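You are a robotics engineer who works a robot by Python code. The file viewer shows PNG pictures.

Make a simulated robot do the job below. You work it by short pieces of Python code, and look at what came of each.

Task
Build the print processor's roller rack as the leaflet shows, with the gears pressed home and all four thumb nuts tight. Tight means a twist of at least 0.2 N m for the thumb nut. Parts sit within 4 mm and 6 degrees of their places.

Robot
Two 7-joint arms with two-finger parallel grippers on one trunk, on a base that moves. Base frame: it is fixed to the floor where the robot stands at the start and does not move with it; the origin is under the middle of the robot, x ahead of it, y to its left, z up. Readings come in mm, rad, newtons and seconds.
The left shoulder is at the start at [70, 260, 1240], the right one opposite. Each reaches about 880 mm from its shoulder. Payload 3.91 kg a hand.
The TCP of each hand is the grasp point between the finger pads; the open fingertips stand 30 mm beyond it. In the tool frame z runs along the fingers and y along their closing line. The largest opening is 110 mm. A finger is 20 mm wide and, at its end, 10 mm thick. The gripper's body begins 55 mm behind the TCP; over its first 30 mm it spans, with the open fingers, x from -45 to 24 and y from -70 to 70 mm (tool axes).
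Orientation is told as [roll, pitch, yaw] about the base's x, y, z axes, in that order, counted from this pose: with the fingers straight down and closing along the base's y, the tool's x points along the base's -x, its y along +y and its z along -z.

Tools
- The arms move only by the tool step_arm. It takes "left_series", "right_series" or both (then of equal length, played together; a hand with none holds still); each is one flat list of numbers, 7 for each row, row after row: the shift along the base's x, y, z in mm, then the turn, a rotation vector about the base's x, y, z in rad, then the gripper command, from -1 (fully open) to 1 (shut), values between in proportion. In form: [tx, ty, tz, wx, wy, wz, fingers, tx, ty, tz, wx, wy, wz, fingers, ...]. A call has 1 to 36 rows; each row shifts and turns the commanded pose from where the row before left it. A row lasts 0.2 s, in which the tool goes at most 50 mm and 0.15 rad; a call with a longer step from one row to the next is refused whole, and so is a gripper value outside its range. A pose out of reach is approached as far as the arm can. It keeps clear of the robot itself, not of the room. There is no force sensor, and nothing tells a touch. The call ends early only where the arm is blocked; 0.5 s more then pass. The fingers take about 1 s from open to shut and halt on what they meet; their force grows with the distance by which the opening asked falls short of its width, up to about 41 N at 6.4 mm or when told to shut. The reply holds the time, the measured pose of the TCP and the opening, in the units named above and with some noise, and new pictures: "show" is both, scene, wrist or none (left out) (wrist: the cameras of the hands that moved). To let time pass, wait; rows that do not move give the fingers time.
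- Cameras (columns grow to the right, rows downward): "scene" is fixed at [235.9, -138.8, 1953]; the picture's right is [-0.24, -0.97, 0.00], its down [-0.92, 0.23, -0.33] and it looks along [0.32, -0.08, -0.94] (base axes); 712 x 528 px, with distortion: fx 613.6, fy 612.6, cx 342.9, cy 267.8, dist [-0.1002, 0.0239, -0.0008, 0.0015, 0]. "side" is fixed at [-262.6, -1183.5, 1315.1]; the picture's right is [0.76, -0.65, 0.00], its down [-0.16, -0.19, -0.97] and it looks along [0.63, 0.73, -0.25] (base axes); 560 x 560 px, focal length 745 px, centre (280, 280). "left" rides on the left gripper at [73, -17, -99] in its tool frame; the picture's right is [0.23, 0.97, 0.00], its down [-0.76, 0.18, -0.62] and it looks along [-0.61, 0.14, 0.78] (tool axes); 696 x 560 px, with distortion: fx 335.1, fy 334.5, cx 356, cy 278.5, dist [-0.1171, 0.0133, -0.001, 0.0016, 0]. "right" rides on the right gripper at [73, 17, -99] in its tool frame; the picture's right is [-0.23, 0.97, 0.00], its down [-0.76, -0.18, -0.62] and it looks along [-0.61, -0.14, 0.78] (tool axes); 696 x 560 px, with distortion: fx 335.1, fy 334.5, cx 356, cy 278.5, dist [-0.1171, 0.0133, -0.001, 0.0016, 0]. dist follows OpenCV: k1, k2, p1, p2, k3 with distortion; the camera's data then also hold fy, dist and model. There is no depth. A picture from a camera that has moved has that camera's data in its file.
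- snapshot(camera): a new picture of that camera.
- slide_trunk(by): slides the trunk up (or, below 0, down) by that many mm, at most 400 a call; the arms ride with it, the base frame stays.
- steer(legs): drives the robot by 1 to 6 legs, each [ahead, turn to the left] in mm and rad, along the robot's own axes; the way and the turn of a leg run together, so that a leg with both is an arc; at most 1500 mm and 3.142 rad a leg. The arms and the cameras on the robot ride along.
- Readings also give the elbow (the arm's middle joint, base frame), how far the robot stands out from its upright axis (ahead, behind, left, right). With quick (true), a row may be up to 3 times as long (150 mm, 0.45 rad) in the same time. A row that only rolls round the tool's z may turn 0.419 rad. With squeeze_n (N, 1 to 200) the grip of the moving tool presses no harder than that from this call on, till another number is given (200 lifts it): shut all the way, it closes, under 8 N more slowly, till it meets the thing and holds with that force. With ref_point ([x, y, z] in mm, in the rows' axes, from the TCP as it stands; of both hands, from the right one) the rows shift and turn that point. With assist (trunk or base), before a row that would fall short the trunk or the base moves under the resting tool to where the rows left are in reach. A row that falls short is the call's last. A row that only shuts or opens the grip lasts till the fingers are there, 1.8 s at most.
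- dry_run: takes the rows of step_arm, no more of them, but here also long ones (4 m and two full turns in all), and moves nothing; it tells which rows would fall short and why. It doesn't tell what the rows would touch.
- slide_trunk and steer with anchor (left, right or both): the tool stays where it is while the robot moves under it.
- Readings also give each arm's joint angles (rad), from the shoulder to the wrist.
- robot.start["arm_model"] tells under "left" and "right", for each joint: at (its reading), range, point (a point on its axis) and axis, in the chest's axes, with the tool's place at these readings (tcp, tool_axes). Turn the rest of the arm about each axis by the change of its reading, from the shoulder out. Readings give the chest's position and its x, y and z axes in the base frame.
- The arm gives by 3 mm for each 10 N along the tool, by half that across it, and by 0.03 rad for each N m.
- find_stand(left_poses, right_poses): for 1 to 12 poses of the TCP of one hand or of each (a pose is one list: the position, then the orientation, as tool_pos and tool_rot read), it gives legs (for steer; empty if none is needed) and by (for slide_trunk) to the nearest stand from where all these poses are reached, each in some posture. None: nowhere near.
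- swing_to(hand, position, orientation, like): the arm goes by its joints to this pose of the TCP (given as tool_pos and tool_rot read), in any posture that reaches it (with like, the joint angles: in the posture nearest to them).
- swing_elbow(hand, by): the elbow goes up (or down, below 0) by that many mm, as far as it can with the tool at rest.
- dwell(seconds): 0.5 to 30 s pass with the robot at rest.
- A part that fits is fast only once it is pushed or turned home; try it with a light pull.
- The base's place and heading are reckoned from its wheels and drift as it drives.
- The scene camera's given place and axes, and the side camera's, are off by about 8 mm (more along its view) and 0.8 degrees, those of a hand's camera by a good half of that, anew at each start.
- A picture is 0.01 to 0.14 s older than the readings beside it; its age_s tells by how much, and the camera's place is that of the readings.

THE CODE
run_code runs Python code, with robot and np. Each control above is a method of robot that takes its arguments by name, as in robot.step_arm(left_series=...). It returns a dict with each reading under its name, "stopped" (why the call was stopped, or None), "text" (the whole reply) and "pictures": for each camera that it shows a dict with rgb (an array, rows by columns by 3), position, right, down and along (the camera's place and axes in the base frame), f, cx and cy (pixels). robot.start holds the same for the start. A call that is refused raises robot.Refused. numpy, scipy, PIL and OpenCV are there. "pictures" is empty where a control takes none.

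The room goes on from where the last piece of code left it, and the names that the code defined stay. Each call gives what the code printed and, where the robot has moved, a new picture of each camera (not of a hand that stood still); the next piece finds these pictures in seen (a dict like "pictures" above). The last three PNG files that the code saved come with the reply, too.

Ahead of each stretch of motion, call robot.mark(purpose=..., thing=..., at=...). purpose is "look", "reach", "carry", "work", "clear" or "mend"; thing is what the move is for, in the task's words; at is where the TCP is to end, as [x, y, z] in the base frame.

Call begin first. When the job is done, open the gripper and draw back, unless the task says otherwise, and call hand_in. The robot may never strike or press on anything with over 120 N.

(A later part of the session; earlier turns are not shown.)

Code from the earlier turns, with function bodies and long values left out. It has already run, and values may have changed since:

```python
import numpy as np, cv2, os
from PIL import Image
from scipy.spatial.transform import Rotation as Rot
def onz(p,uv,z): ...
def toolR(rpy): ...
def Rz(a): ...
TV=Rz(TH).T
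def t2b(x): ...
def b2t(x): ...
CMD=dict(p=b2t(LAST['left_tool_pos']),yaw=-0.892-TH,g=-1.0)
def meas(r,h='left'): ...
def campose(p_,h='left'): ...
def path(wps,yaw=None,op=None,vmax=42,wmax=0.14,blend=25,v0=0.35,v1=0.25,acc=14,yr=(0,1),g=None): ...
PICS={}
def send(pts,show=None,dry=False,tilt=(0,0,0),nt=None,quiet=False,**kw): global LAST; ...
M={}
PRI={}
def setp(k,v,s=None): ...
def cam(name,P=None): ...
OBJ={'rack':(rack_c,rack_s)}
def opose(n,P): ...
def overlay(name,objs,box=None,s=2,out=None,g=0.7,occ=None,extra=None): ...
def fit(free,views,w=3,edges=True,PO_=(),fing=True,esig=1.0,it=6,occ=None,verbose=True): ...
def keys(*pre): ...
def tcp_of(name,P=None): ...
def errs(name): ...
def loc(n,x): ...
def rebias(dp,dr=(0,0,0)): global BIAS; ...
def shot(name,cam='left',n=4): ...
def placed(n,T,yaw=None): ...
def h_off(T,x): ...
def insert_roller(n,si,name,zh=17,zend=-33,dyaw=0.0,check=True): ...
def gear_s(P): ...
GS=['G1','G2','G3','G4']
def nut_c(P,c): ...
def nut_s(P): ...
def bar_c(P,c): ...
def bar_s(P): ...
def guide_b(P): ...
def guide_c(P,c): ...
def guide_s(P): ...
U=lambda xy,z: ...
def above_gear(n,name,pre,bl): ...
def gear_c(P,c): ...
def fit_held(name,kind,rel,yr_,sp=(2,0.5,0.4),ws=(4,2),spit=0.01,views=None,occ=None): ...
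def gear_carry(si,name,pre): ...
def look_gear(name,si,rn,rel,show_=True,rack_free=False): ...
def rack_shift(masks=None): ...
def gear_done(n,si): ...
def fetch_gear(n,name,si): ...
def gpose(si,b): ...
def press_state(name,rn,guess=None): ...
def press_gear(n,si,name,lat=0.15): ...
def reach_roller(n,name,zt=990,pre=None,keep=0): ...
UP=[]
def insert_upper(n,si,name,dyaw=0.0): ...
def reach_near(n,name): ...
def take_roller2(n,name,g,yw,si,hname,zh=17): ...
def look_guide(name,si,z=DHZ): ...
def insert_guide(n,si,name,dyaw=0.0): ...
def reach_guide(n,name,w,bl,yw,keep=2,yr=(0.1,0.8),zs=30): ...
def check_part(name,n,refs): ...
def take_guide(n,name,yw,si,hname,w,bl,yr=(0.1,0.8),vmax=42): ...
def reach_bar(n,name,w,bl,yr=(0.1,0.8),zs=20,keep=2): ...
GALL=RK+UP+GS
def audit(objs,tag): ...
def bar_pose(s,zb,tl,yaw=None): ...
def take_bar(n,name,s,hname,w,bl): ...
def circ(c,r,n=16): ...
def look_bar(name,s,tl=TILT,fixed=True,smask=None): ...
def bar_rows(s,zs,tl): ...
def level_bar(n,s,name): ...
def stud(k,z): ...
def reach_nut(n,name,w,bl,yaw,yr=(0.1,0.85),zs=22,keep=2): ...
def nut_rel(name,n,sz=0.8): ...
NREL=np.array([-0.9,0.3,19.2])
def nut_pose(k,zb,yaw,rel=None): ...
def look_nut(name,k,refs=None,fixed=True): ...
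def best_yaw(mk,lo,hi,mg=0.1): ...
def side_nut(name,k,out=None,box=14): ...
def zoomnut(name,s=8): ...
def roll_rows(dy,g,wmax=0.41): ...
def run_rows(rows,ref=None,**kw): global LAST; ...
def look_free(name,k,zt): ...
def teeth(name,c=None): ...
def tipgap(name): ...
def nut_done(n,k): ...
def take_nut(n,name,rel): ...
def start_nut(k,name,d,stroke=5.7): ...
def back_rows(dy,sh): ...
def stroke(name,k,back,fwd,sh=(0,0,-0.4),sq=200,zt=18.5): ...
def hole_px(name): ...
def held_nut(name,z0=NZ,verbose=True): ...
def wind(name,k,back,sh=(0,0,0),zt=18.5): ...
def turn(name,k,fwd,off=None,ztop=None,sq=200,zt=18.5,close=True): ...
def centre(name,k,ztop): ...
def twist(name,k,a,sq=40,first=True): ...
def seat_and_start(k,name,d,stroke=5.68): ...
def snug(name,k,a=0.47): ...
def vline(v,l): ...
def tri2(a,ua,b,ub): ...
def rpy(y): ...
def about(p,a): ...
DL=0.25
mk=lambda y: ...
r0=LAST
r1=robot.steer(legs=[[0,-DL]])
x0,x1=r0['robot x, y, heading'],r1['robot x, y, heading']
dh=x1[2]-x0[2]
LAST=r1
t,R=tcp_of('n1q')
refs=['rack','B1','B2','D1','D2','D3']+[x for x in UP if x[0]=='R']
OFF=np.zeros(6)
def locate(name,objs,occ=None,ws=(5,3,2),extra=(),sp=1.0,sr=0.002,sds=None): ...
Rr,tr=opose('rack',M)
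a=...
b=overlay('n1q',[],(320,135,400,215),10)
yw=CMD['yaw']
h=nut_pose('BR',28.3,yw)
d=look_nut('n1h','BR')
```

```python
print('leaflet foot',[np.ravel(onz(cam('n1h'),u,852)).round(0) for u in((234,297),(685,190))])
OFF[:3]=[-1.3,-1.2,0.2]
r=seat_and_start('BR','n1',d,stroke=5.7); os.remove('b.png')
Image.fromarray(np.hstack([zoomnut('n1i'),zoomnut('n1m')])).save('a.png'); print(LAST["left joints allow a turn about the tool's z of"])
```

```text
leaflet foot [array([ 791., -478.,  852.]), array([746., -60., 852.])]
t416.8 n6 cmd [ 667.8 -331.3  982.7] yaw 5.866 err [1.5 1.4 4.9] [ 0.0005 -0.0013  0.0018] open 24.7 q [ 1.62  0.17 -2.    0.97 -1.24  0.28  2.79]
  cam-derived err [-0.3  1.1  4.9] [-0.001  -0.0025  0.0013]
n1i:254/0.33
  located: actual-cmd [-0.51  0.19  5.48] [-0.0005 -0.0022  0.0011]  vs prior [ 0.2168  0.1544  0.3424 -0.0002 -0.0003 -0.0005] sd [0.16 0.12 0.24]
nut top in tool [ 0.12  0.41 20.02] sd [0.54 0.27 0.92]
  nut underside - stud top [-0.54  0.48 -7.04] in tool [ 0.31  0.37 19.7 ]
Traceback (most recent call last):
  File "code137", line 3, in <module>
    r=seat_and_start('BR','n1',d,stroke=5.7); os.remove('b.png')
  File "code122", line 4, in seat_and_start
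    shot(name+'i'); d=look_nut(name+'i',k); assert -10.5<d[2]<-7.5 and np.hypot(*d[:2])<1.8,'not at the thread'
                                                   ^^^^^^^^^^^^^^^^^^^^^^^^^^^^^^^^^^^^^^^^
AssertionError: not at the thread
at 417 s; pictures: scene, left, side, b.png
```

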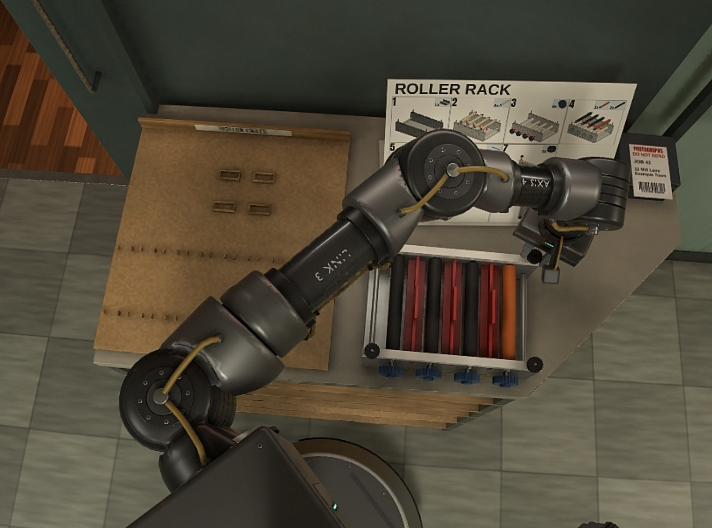

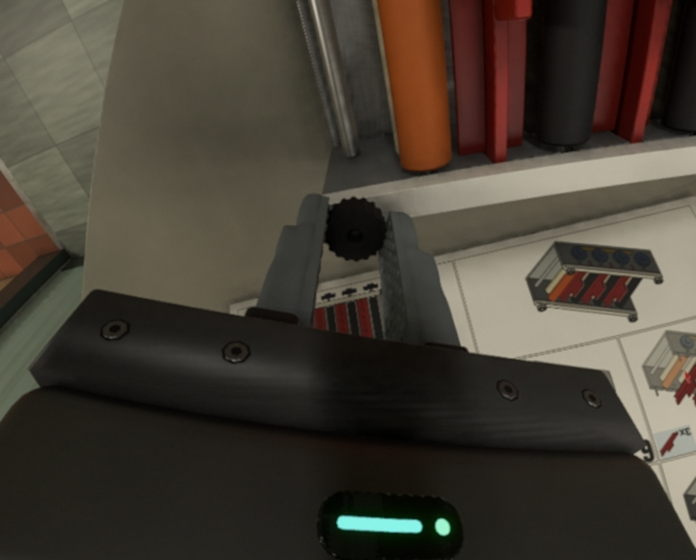

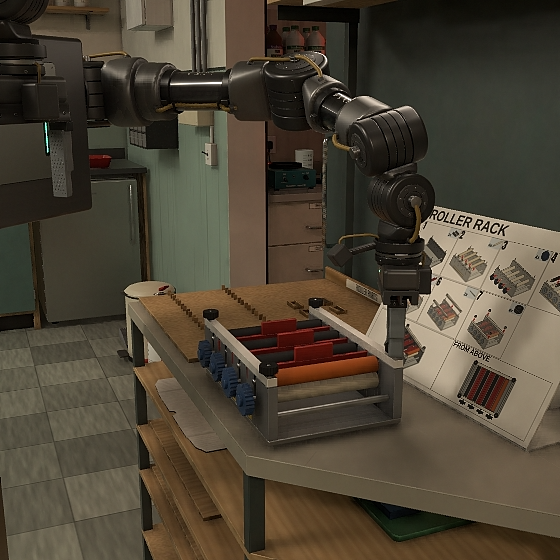

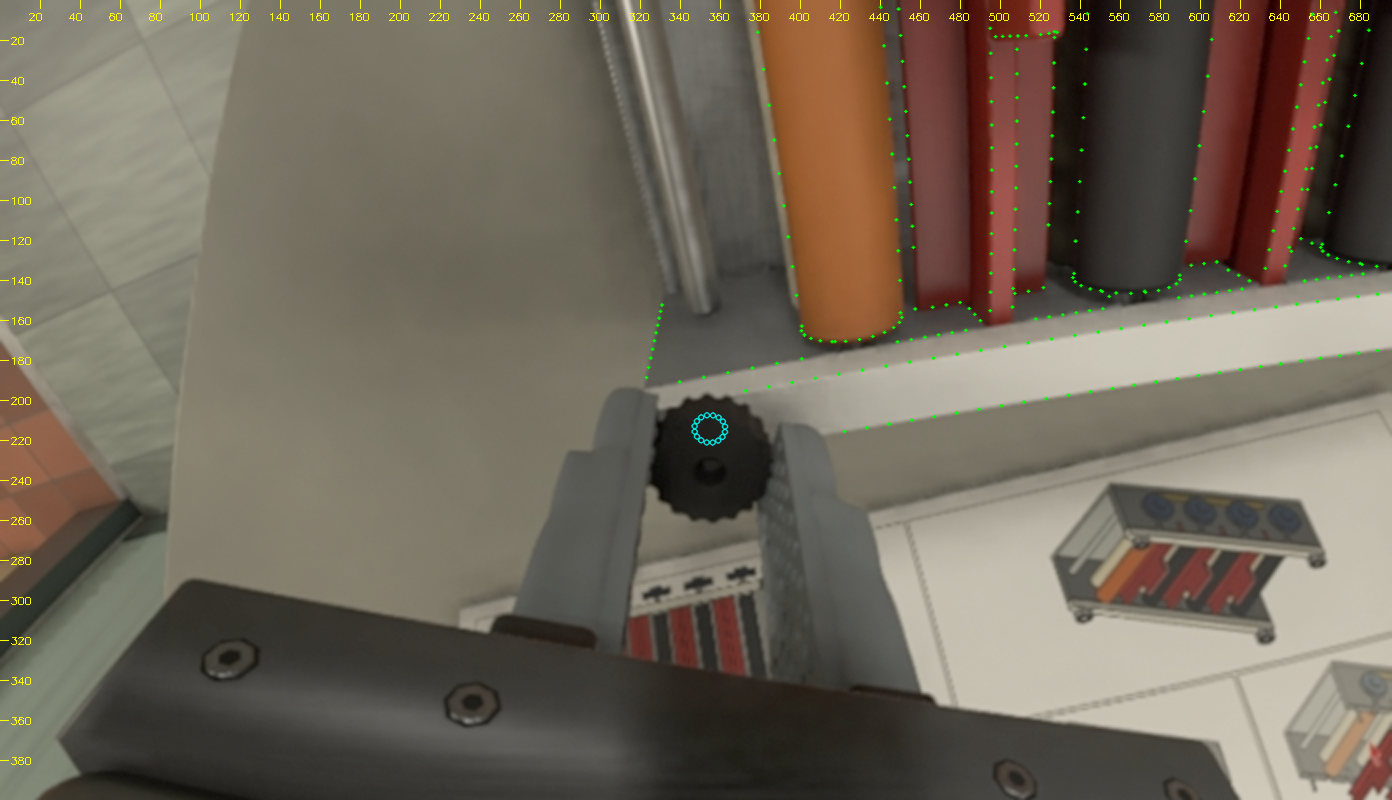

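```python
def zb(name,top=60.):
    return np.array(Image.fromarray((255*(np.clip(PICS[name]['rgb'][215:255,335:375]/top,0,1))**0.8).astype(np.uint8)).resize((480,480),Image.BICUBIC))
shot('n1j',n=12)
Image.fromarray(np.hstack([zb('n1j',50),zb('n1h',50),zb('n2i',120),zb('n4l',160)])).save('a.png')
```

```text
cam-derived err [-0.3  1.1  4.9] [-0.001  -0.0025  0.0013]
at 417 s; pictures: a.png
```

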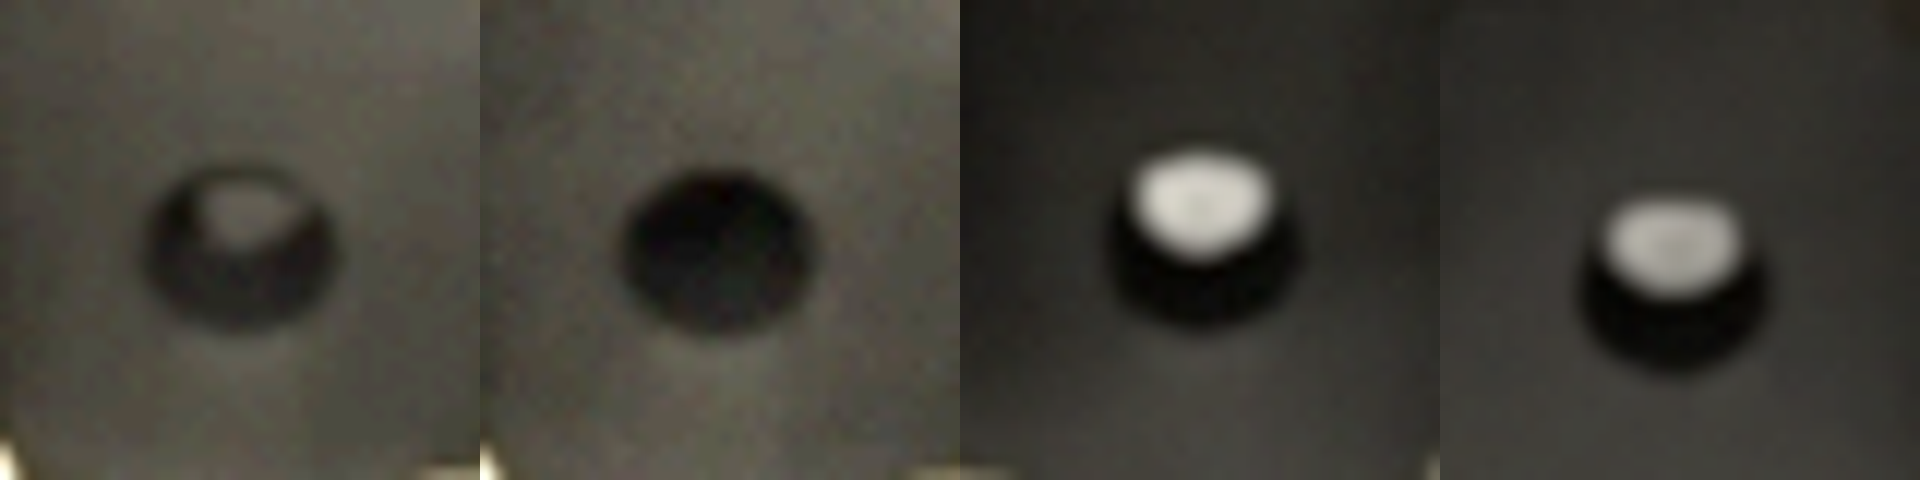

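```python
robot.mark(purpose='work',thing='thumb nut',at=list(t2b(nut_pose('BR',12.9,CMD['yaw']))))
run_rows(roll_rows(-5.7,1),ref=(NREL[0],0,0))
shot('n1m',n=6); r=look_free('n1m','BR',NREL[2]); print(teeth('n1m'),tipgap('n1m'))
Image.fromarray(np.hstack([zb('n1j',50),zb('n1m',100),zb('n2m',160)])).save('a.png'); print(LAST["left joints allow a turn about the tool's z of"])
```

```text
t420.3 n15 cmd [ 667.8 -331.1  982.7] yaw 0.166 err [1.7 1.7 3.4] [-0.0003 -0.0041  0.0006] open 24.7 q [ 1.74  0.12 -2.34  1.1  -0.95  0.47 -2.68]
  cam-derived err [1.1 2.  4.5] [-0.0004 -0.0043 -0.0019]
n1m:434/0.44
  located: actual-cmd [-0.44  0.01  4.24] [-0.0007 -0.0051 -0.0015]  vs prior [-0.5212 -0.6587  0.0515 -0.0003 -0.0009 -0.0008] sd [0.17 0.13 0.25]
nut top in tool [ 0.13  0.23 19.83] sd [0.51 0.29 0.9 ]
  nut top - stud top [-0.46  0.22  5.09]  TCP - stud top [-0.39  0.03 24.92]
[(np.float64(3.3), np.float64(0.32)), (np.float64(3.4), np.float64(0.41))] 0.0
[0.349, -6.109]
at 420 s; pictures: scene, left, side, a.png
```

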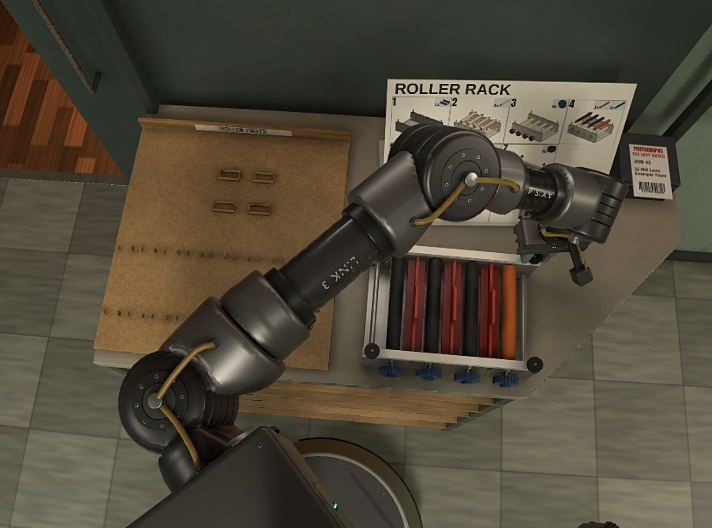

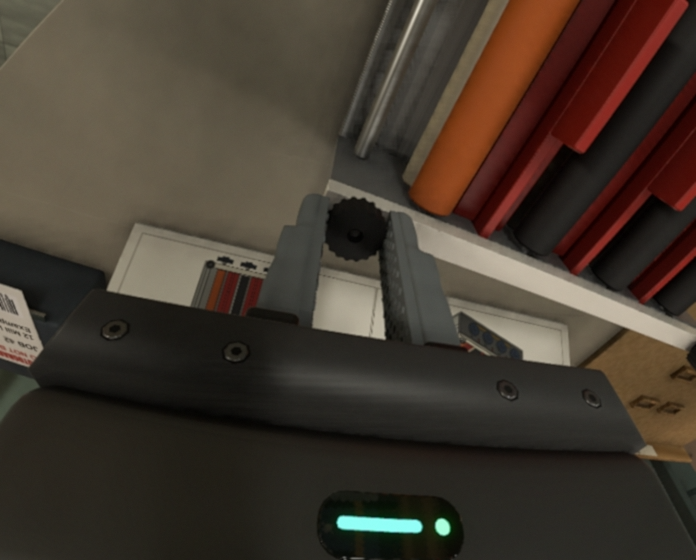

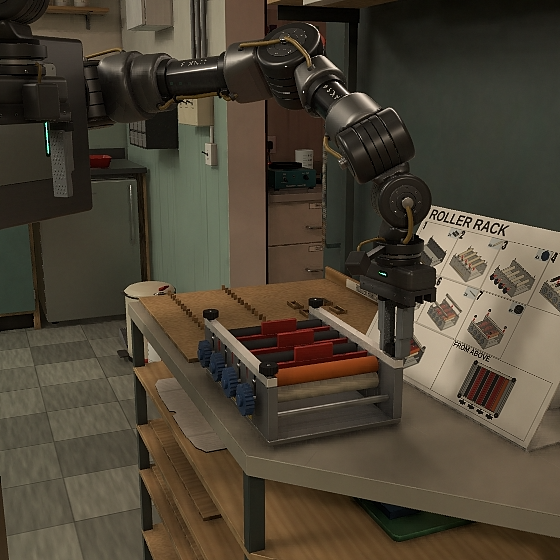

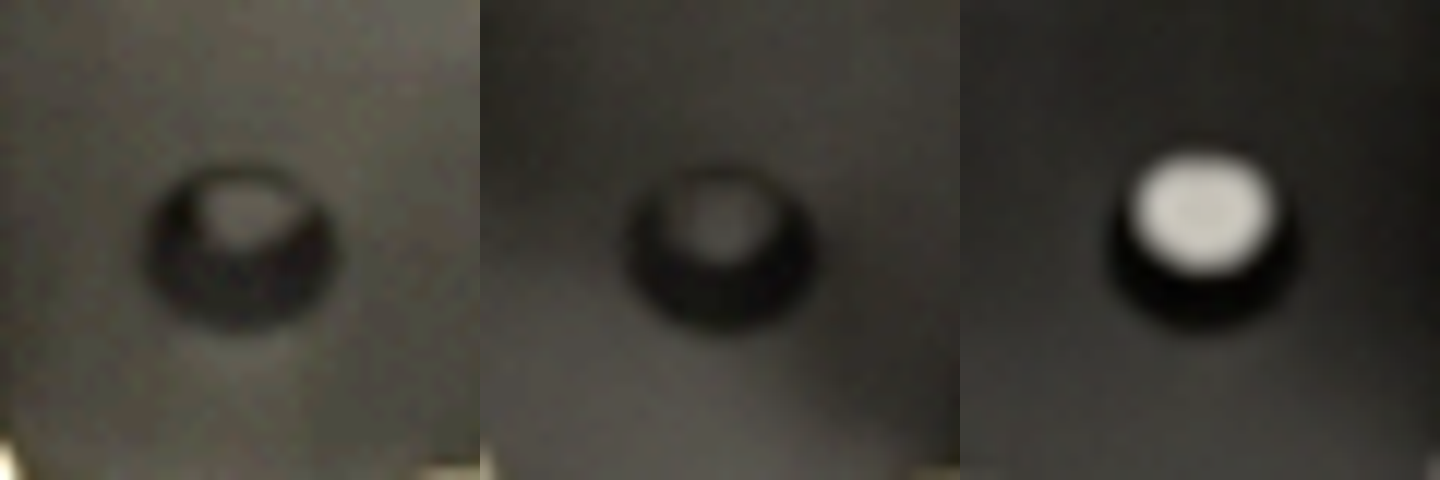

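```python
for i,(zt_,bk) in enumerate(((4.8,5.8),(3.9,5.87),(3.0,5.87))):
    a,b='n1w%d'%i,'n1t%d'%i
    wind(a,'BR',bk,zt=17 if i==0 else 18.5); off=centre(a,'BR',zt_); assert np.hypot(*off[:2])<3
    lag=turn(b,'BR',5.87,off,zt_-0.4)
    assert lag<0.008
Image.fromarray(np.hstack([zoomnut('n1t0'),zoomnut('n1t1'),zoomnut('n1t2')])).save('a.png')
```

```text
t424.4 n17 cmd [ 667.8 -331.1  982.7] yaw 5.966 err [ 1.9  1.5 -0.6] [-0.0035 -0.001   0.0008] open 33.6 q [ 1.58  0.19 -1.87  0.95 -1.32  0.17  2.84]
  cam-derived err [-0.1  2.2  1. ] [-0.0033 -0.0037 -0.    ]
n1w0:270/0.36
  located: actual-cmd [-0.51  0.58 -0.  ] [-0.0037 -0.003  -0.    ]  vs prior [-0.0951 -0.0645 -0.448  -0.0003 -0.0007 -0.0004] sd [0.15 0.11 0.23]
nut top in tool [-0.23 -0.19 16.24] sd [0.43 0.12 0.7 ]
  nut top - stud top [-0.26  0.29  4.44]  TCP - stud top [-0.47  0.6  20.67]
  off [-0.11  0.77 20.67]
t428.6 n18 cmd [ 667.9 -331.7  984.2] yaw 0.096 err [ 2.   1.7 -1.9] [ 0.0005 -0.005  -0.0024] open 23.0 q [ 1.74  0.12 -2.34  1.1  -0.94  0.46 -2.75]
  cam-derived err [ 1.2  2.7 -1.4] [ 0.     -0.005  -0.0015]
n1t0:397/0.47
  located: actual-cmd [-0.37  0.46 -1.49] [ 0.0003 -0.0056 -0.0027]  vs prior [-0.656  -0.5008 -0.0572  0.0001 -0.0006 -0.0008] sd [0.16 0.13 0.24]
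nut top in tool [-0.71  0.74 18.07] sd [0.55 0.29 0.93]
  nut top - stud top [0.49 0.75 2.67]  TCP - stud top [-0.25 -0.07 20.74]
   [(14.8, 0.29), (12.4, 0.32)] 5.6 lag -0.0024 0.0013
t432.7 n17 cmd [ 667.9 -331.7  984.2] yaw 5.966 err [ 1.6  0.9 -0.2] [0.     0.     0.0038] open 34.0 q [ 1.54  0.18 -1.81  0.91 -1.36  0.13  2.8 ]
  cam-derived err [1.3 2.7 1.2] [-0.0008  0.0004  0.0019]
n1w1:277/0.36
  located: actual-cmd [-0.53  0.31  0.61] [-0.0007 -0.0003  0.0027]  vs prior [-0.6989 -0.2667 -0.0588 -0.0003 -0.0006 -0.0001] sd [0.15 0.11 0.23]
nut top in tool [ 0.51  0.4  18.39] sd [0.38 0.11 0.66]
  nut top - stud top [-0.76  0.31  4.46]  TCP - stud top [-0.4  -0.21 22.85]
  off [-0.08 -0.02 22.85]
t437.0 n17 cmd [ 667.9 -331.7  984.2] yaw 0.096 err [ 4.   1.7 -0.7] [ 0.0021 -0.0008 -0.0024] open 24.9 q [ 1.73  0.12 -2.34  1.09 -0.94  0.46 -2.76]
  cam-derived err [ 2.8  2.9 -0.5] [ 0.0019 -0.0019 -0.003 ]
n1t1:398/0.41
  located: actual-cmd [ 0.07  0.47 -0.79] [ 0.0014 -0.002  -0.0031]  vs prior [-2.0089 -0.6168 -0.3707 -0.0006 -0.0006 -0.0004] sd [0.16 0.13 0.24]
nut top in tool [ 0.47 -0.14 18.74] sd [0.51 0.26 0.89]
  nut top - stud top [-0.22 -0.2   2.7 ]  TCP - stud top [ 0.2  -0.05 21.44]
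   [(9.1, 0.31), (12.6, 0.37)] 4.4 lag -0.0024 0.0009
t441.4 n17 cmd [ 667.9 -331.7  984.2] yaw 5.966 err [ 2.6  2.9 -1.7] [ 0.0038 -0.0044  0.0008] open 33.7 q [ 1.57  0.18 -1.88  0.92 -1.33  0.18  2.82]
  cam-derived err [2.1 2.2 0.3] [ 0.0026 -0.0037 -0.0001]
n1w2:269/0.36
  located: actual-cmd [0.65 0.62 0.08] [ 0.0038 -0.0046 -0.0014]  vs prior [-0.3696 -0.7497  0.5721  0.0006 -0.0006 -0.0017] sd [0.15 0.11 0.23]
nut top in tool [ 1.63 -0.37 18.37] sd [0.41 0.11 0.7 ]
  nut top - stud top [-0.8   0.33  3.94]  TCP - stud top [ 0.77  0.1  22.32]
  off [ 1.    0.29 22.32]
t445.5 n18 cmd [ 667.2 -331.9  983.4] yaw 0.096 err [ 2.6  2.6 -1.5] [-0.0016 -0.0042 -0.0044] open 23.3 q [ 1.73  0.13 -2.33  1.1  -0.96  0.45 -2.76]
  cam-derived err [1.4 1.7 0.2] [-0.0012 -0.0037 -0.0004]
n1t2:388/0.40
  located: actual-cmd [0.47 0.57 0.06] [-0.0009 -0.0052 -0.0017]  vs prior [-0.2334 -0.3971  0.5031  0.0005 -0.0013  0.0007] sd [0.16 0.13 0.24]
nut top in tool [ 0.69 -0.39 19.11] sd [0.56 0.28 0.94]
  nut top - stud top [-0.66 -0.63  2.33]  TCP - stud top [-0.1  -0.16 21.44]
   [(6.0, 0.32), (11.2, 0.38)] 3.8 lag -0.0044 0.0023
at 446 s; pictures: scene, left, side, a.png
```

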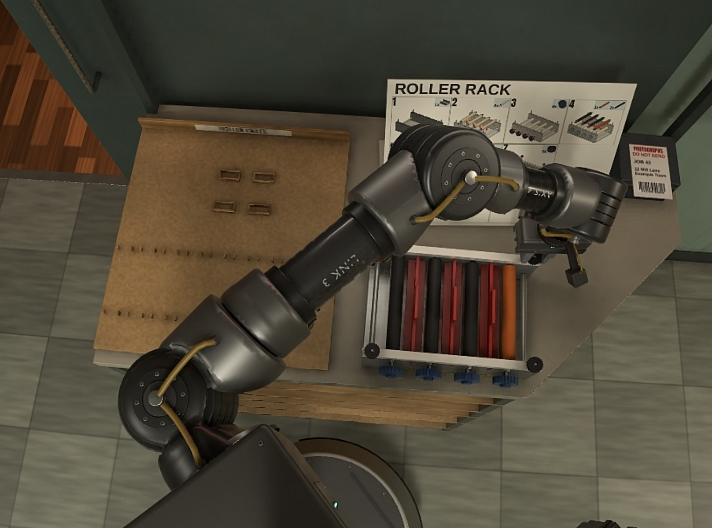

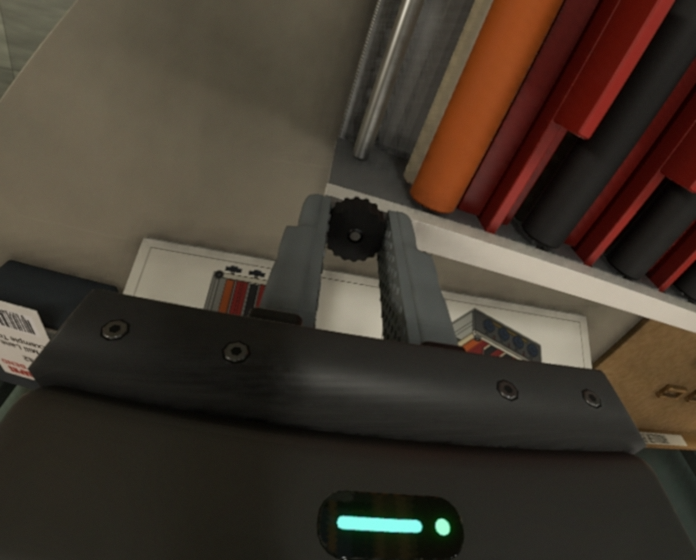

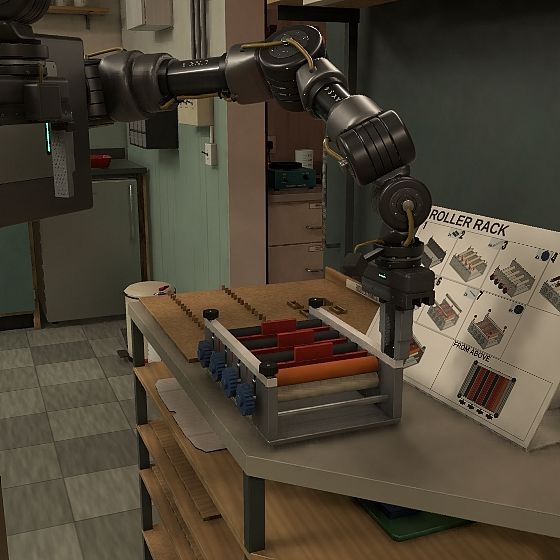

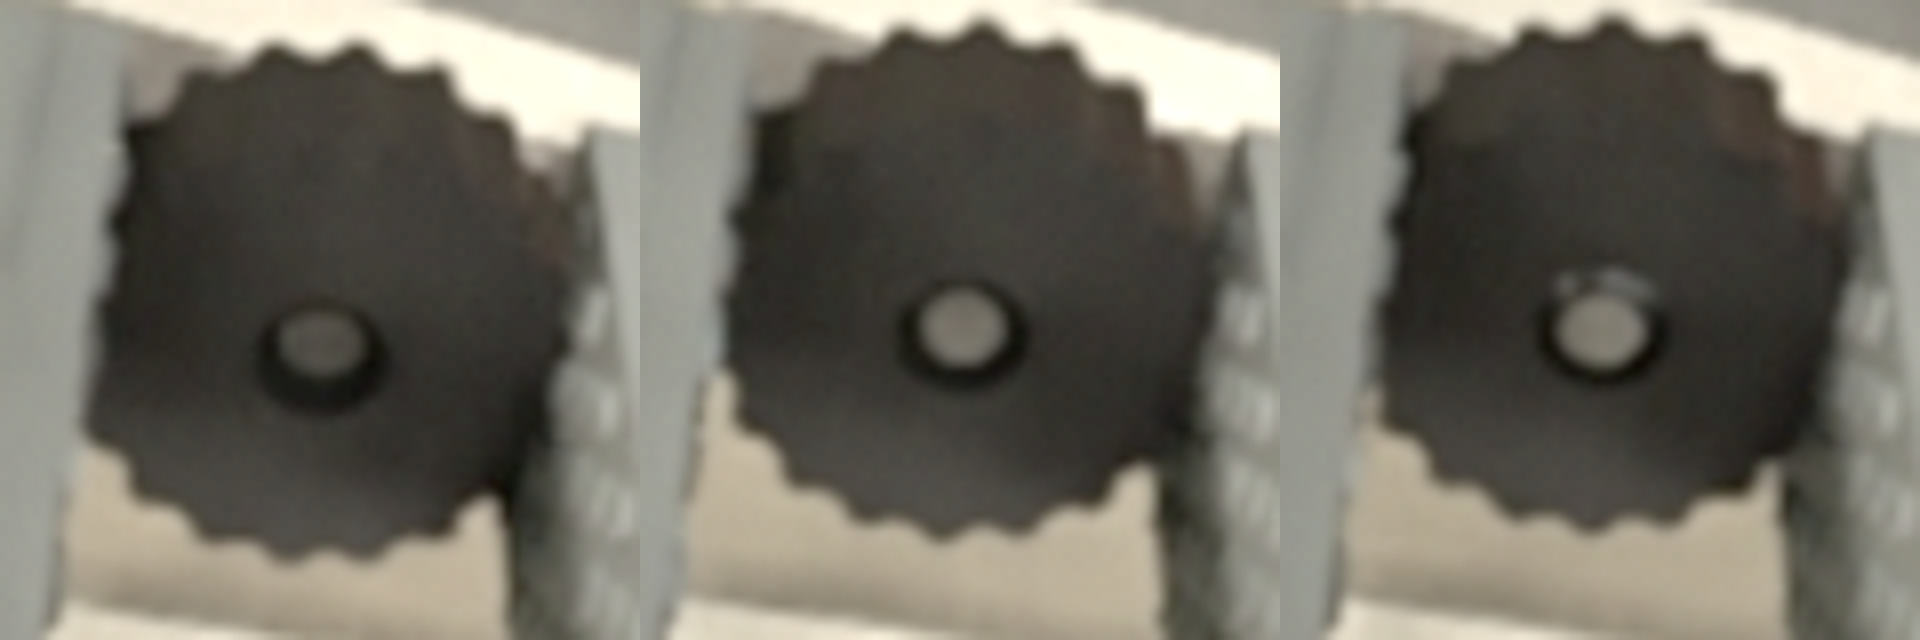

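```python
wind('n1w3','BR',5.87); off=centre('n1w3','BR',2.2); assert np.hypot(*off[:2])<3
turn('n1t3','BR',4.75,off,1.8)
Image.fromarray(np.hstack([zoomnut('n1w3'),zoomnut('n1t3')])).save('a.png')
```

```text
t449.9 n17 cmd [ 667.2 -331.9  983.4] yaw 5.966 err [ 2.3  0.1 -1.8] [ 0.0041 -0.0003  0.0048] open 34.1 q [ 1.56  0.17 -1.87  0.92 -1.33  0.17  2.82]
  cam-derived err [0.2 1.6 0.8] [ 0.0028 -0.0008  0.0057]
n1w3:275/0.37
  located: actual-cmd [-0.31 -0.53  0.07] [ 0.0032 -0.0012  0.0053]  vs prior [-0.2649 -0.2162  0.3533 -0.0002 -0.0006  0.0001] sd [0.16 0.11 0.23]
nut top in tool [ 0.4   1.41 19.17] sd [0.44 0.13 0.75]
  nut top - stud top [-0.8   0.27  2.28]  TCP - stud top [-0.88 -1.26 21.45]
  off [-0.4  -1.06 21.45]
t453.3 n15 cmd [ 667.5 -331.2  982.6] yaw 1.216 err [ 1.   1.2 -2.5] [0.0042 0.0027 0.0066] open 23.0 q [ 1.7   0.14 -2.23  1.06 -1.06  0.41 -1.71]
  cam-derived err [ 2.1  0.3 -0.7] [0.0033 0.001  0.0067]
n1t3:288/0.53
  located: actual-cmd [ 0.26 -2.25 -0.49] [0.0065 0.0037 0.0068]  vs prior [-0.0091 -1.7831  0.8998  0.0027  0.0018  0.0001] sd [0.14 0.23 0.29]
nut top in tool [-1.76 -0.   18.86] sd [0.22 0.58 0.94]
  nut top - stud top [ 0.5  -0.47  1.24]  TCP - stud top [-0.03 -2.24 20.09]
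   [(2.2, 0.39), (4.9, 0.25)] 2.9 lag 0.0066 0.0108
at 453 s; pictures: scene, left, side, a.png
```

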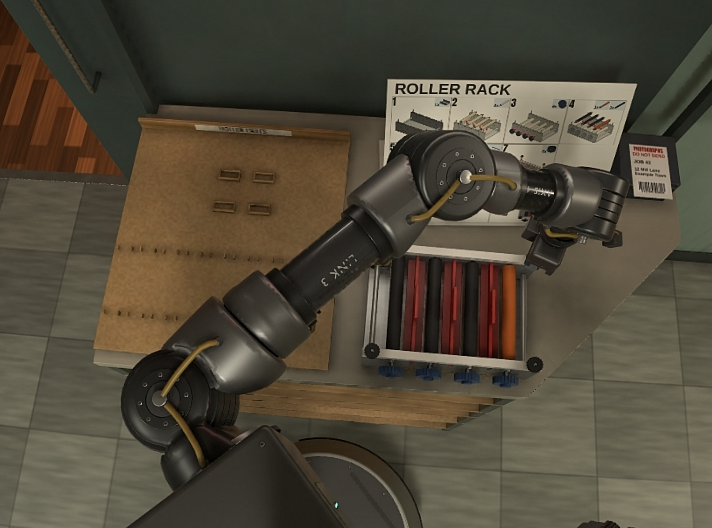

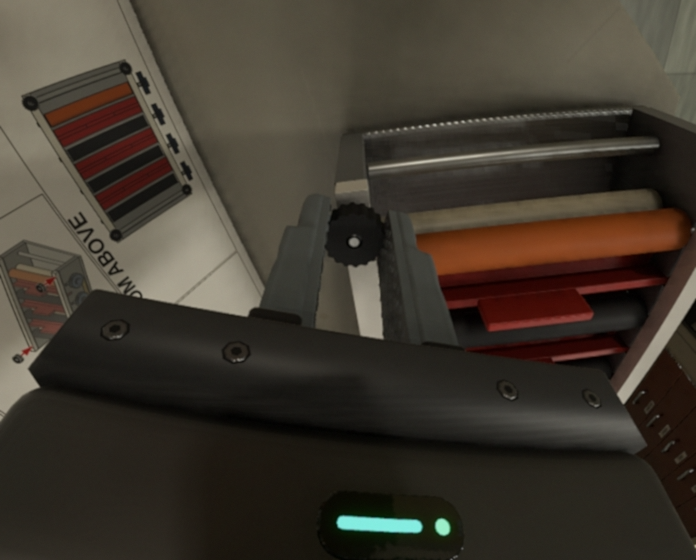

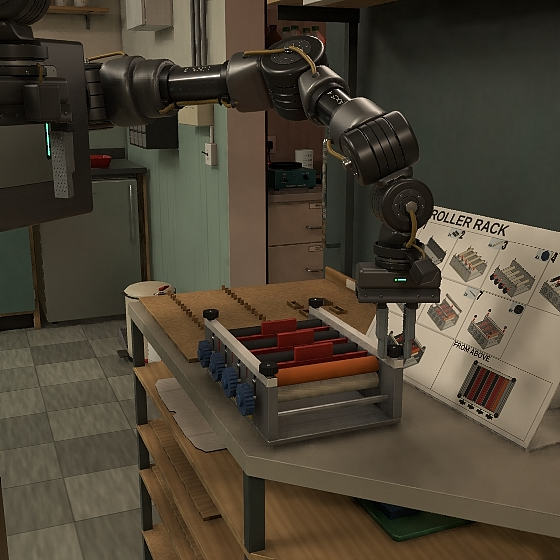

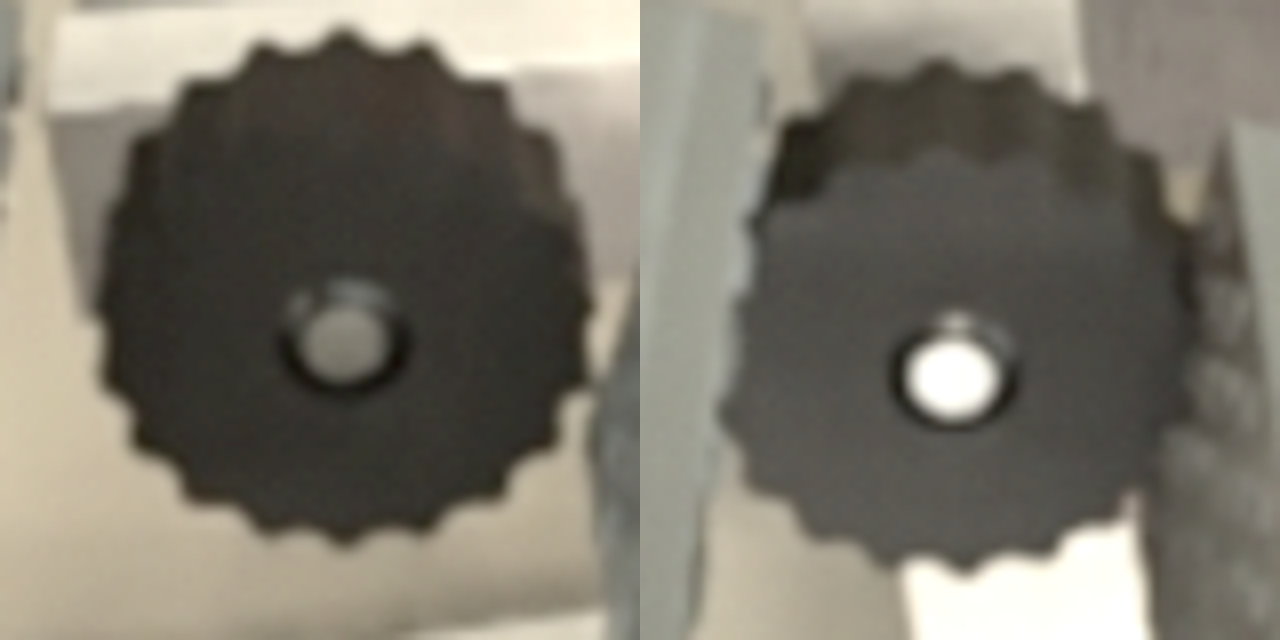

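```python
snug('n1t4','BR')
Image.fromarray(np.hstack([zoomnut('n1t3'),zoomnut('n1t4')])).save('a.png')
```

```text
t454.4 n4 cmd [ 667.5 -331.2  982.6] yaw 0.746 err [ 0.7  1.6 -2.5] [0.0022 0.0035 0.0126] open 23.1 q [ 1.71  0.15 -2.23  1.07 -1.06  0.42 -2.17]
  cam-derived err [ 0.4  0.6 -1. ] [0.0013 0.0045 0.0046]
n1t4:320/0.37
  located: actual-cmd [-0.86 -1.44 -0.75] [0.0026 0.006  0.0065]  vs prior [-0.1076 -1.3229  0.7592  0.0008  0.002  -0.002 ] sd [0.2  0.17 0.22]
nut top in tool [-1.58 -0.12 18.93] sd [0.36 0.47 0.91]
  nut top - stud top [-0.04 -0.4   0.89]  TCP - stud top [-1.16 -1.43 19.83]
   [(0.3, 0.38), (4.4, 0.28)] 2.9 lag 0.0126 0.0065
at 455 s; pictures: scene, left, side, a.png
```

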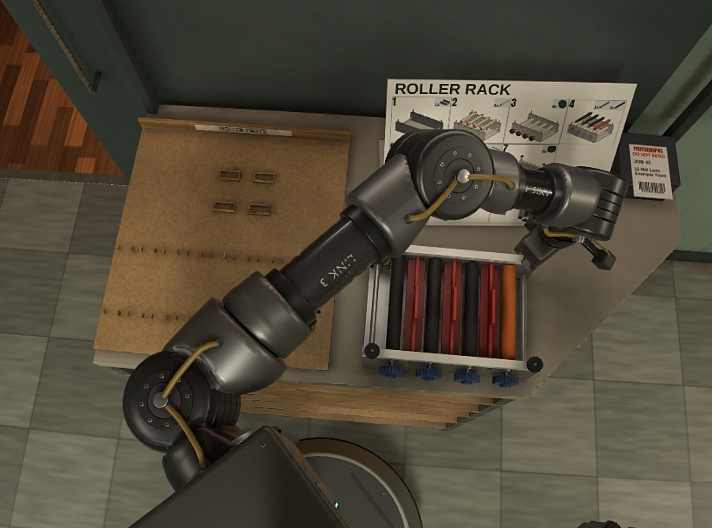

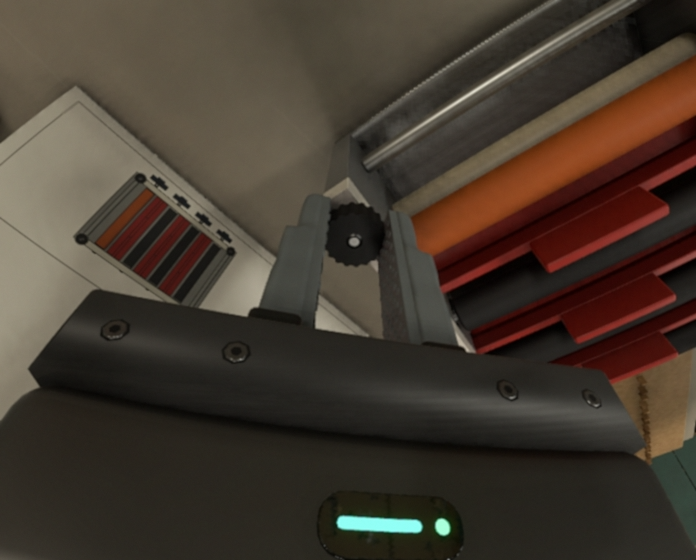

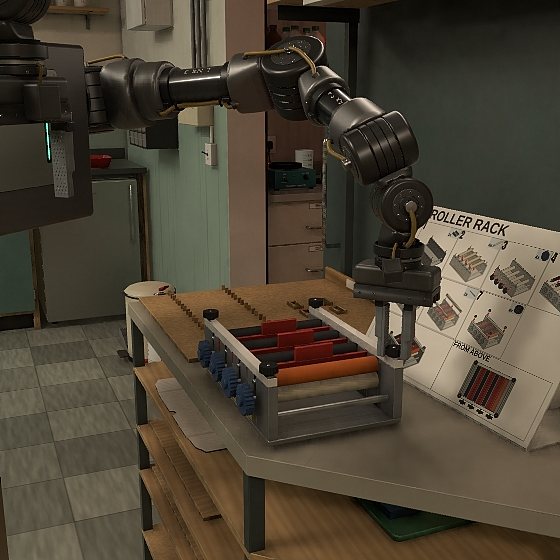

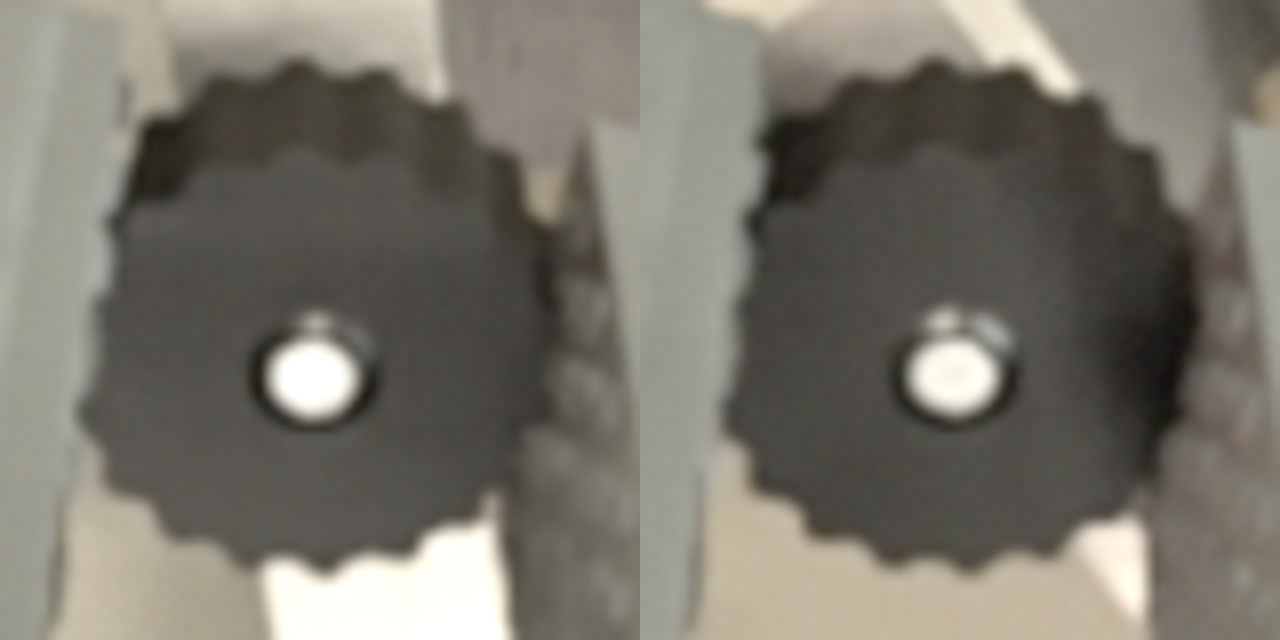

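```python
snug('n1t5','BR',0.4)
Image.fromarray(np.hstack([zoomnut('n1t4'),zoomnut('n1t5')])).save('a.png')
```

```text
t457.0 n4 cmd [ 667.5 -331.2  982.6] yaw 0.346 err [ 3.6  2.2 -0.4] [ 0.0013 -0.0006  0.0106] open 24.6 q [ 1.71  0.14 -2.26  1.07 -1.03  0.43 -2.55]
  cam-derived err [ 2.6  2.8 -0.2] [0.0028 0.001  0.0091]
n1t5:447/0.35
  located: actual-cmd [ 0.29 -0.37 -0.4 ] [0.0033 0.0004 0.0072]  vs prior [-1.4932 -1.6466 -0.3207  0.0012  0.0003 -0.0027] sd [0.17 0.13 0.25]
nut top in tool [ 0.02  0.13 19.15] sd [0.45 0.32 0.87]
  nut top - stud top [-0.08 -0.19  1.03]  TCP - stud top [-0.01 -0.36 20.18]
   [(3.7, 0.38), (5.3, 0.34)] 2.9 lag 0.0106 0.0072
at 457 s; pictures: scene, left, side, a.png
```

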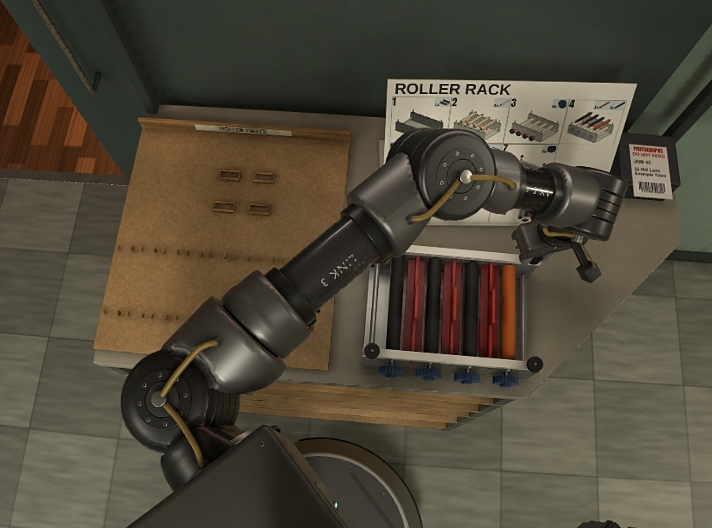

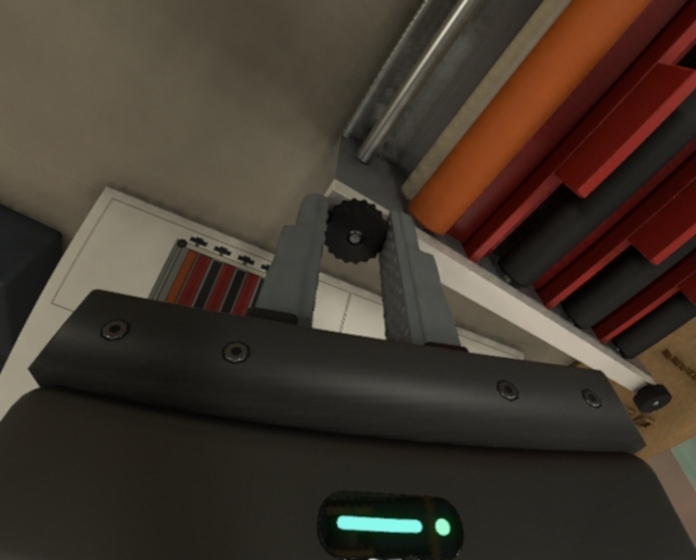

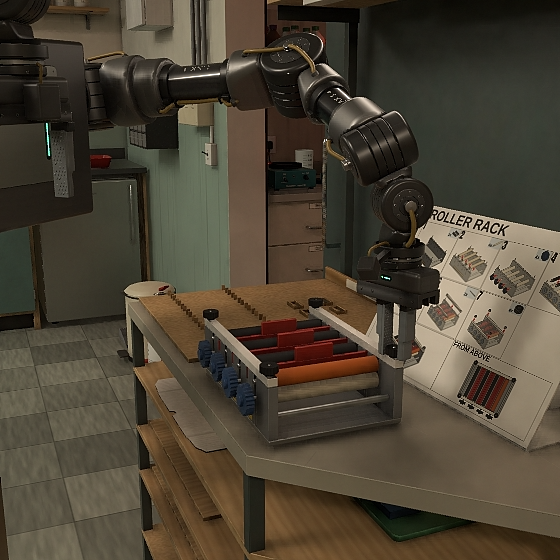

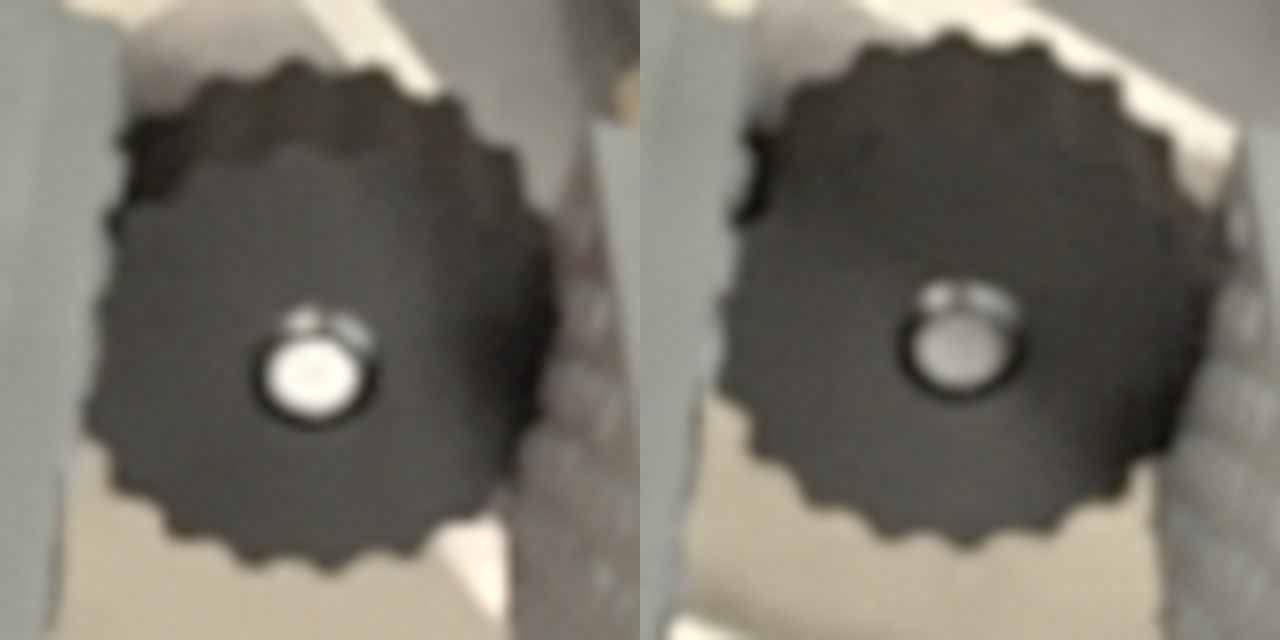

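```python
nut_done('N1','BR'); c=CMD['p']; end=np.array([640,90,1130.])
robot.mark(purpose='clear',thing='thumb nut',at=list(t2b(end)))
pts=path([[c[0],c[1],1075],end],yaw=1.75,g=-1,blend=[55],wmax=0.14,yr=(0.05,0.95))
pts=[p_[:4]+((CMD['g'],) if i<2 else (p_[4],)) for i,p_ in enumerate(pts)]
print(np.round(pts[:4],1)); send(pts); shot('fin')
```

```text
t458.2 n1 cmd [ 667.5 -331.2  982.6] yaw 0.346 err [ 2.9  1.  -0.2] [ 0.0022 -0.0003  0.0006] open 40.0 q [ 1.71  0.14 -2.26  1.07 -1.02  0.43 -2.56]
[[ 667.5 -331.2 1003.     0.3    0.3]
 [ 667.4 -329.7 1036.2    0.4    0.3]
 [ 666.1 -309.9 1069.9    0.6   -1. ]
 [ 663.6 -272.4 1082.7    0.7   -1. ]]
t461.4 n14 cmd [ 640.   90. 1130.] yaw 1.750 err [ 1.5  2.7 -1.5] [ 0.0026  0.0025 -0.0054] open 109.9 q [ 2.63  1.29 -2.48  2.4  -1.47  0.26 -1.17]
  cam-derived err [ 0.7  0.8 -0.7] [ 0.0005  0.0042 -0.0031]
at 461 s; pictures: scene, left, side
```

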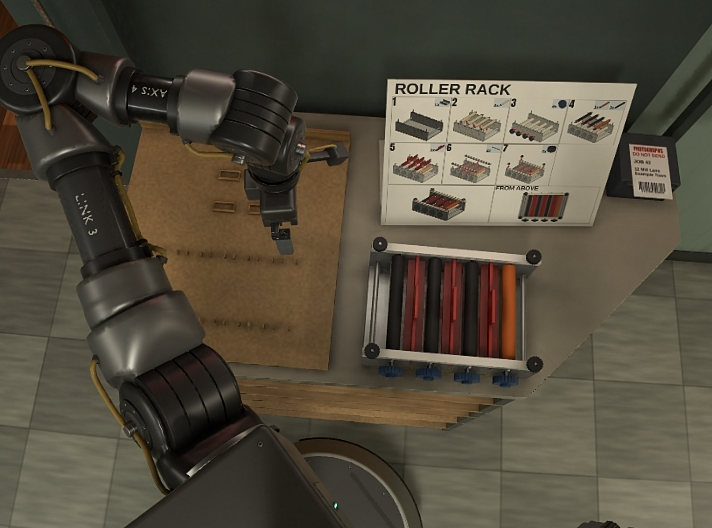

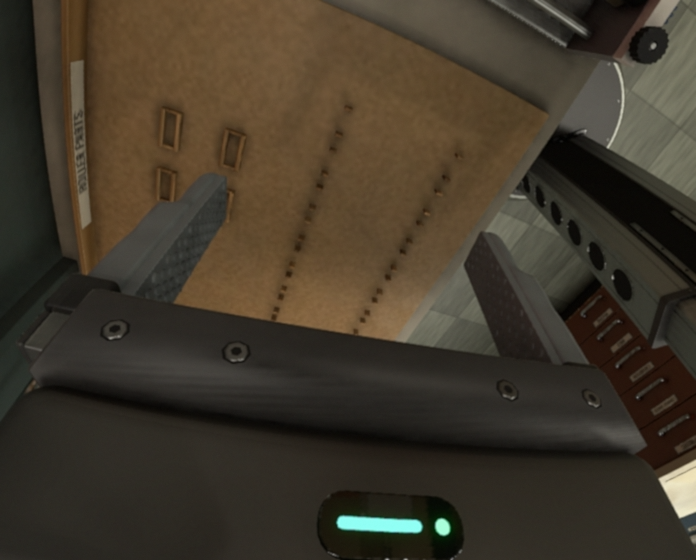

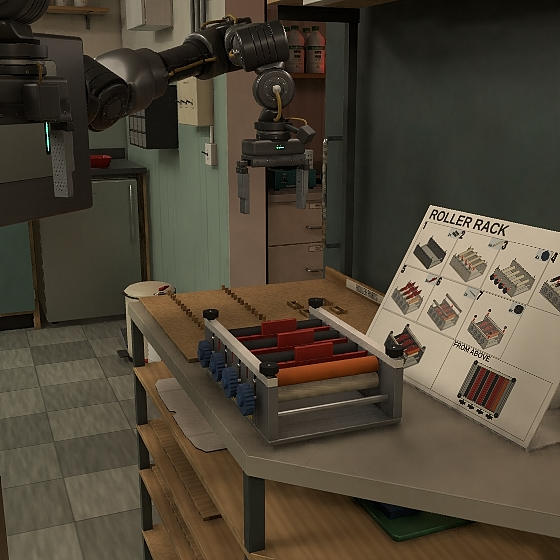

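```python
print(UP,GS)
audit(['N4','N3','N2','N1','B1','B2','D1','D2','D3','R5','R6','R2','R8','G1','G2','G3','G4'],'fa')
a=overlay('fas',[],(350,170,600,400),5); b=overlay('fad',[],(185,280,425,460),5)
H_=max(a.shape[0],b.shape[0]); pad=lambda x:np.pad(x,((0,H_-x.shape[0]),(0,0),(0,0)))
Image.fromarray(a).save('a.png'); Image.fromarray(b).save('b.png')
c=overlay('n1t3',[],(10,50,210,250),4); d_=overlay('n1h',[],(500,210,680,320),5)
Image.fromarray(np.hstack([c,np.pad(d_,((0,c.shape[0]-d_.shape[0]),(0,0),(0,0)))])).save('c.png')
```

```text
['R5', 'R6', 'R2', 'R8', 'D3', 'D2', 'D1', 'B1', 'B2', 'N4', 'N3', 'N2', 'N1'] ['G1', 'G2', 'G3', 'G4']
fas:1717/0.27 fad:1347/0.25
N4 [-94.9 134.6  26.3] -0.018
N3 [ 94.6 135.1  26.3] -0.018
N2 [ -94.2 -134.8   26.6] -0.018
N1 [  95.4 -134.1   26.4] -0.018
B1 [95.  -1.1 12.7] -0.001
B2 [-94.9   0.6  13.3] 0.001
D1 [ -1.1  65.8 -18.2] 0.003
D2 [  0.6   0.5 -17.8] 0.003
D3 [  1.6 -65.6 -18.1] 0.003
R5 [ -1.8 -98.6  -9.1] 0.001
R6 [ -0.2 -32.3  -9.2] 0.003
R2 [ 1.2 34.3 -9.5] 0.001
R8 [ 1.2 99.4 -9.5] 0.002
G1 [-115.8 -100.2  -32.5] 0.001
G2 [-116.4  -33.1  -32.6] -0.002
G3 [-115.2   33.   -32.8] -0.0
G4 [-116.5   98.   -33. ] -0.001
at 461 s; pictures: a.png, b.png, c.png
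```

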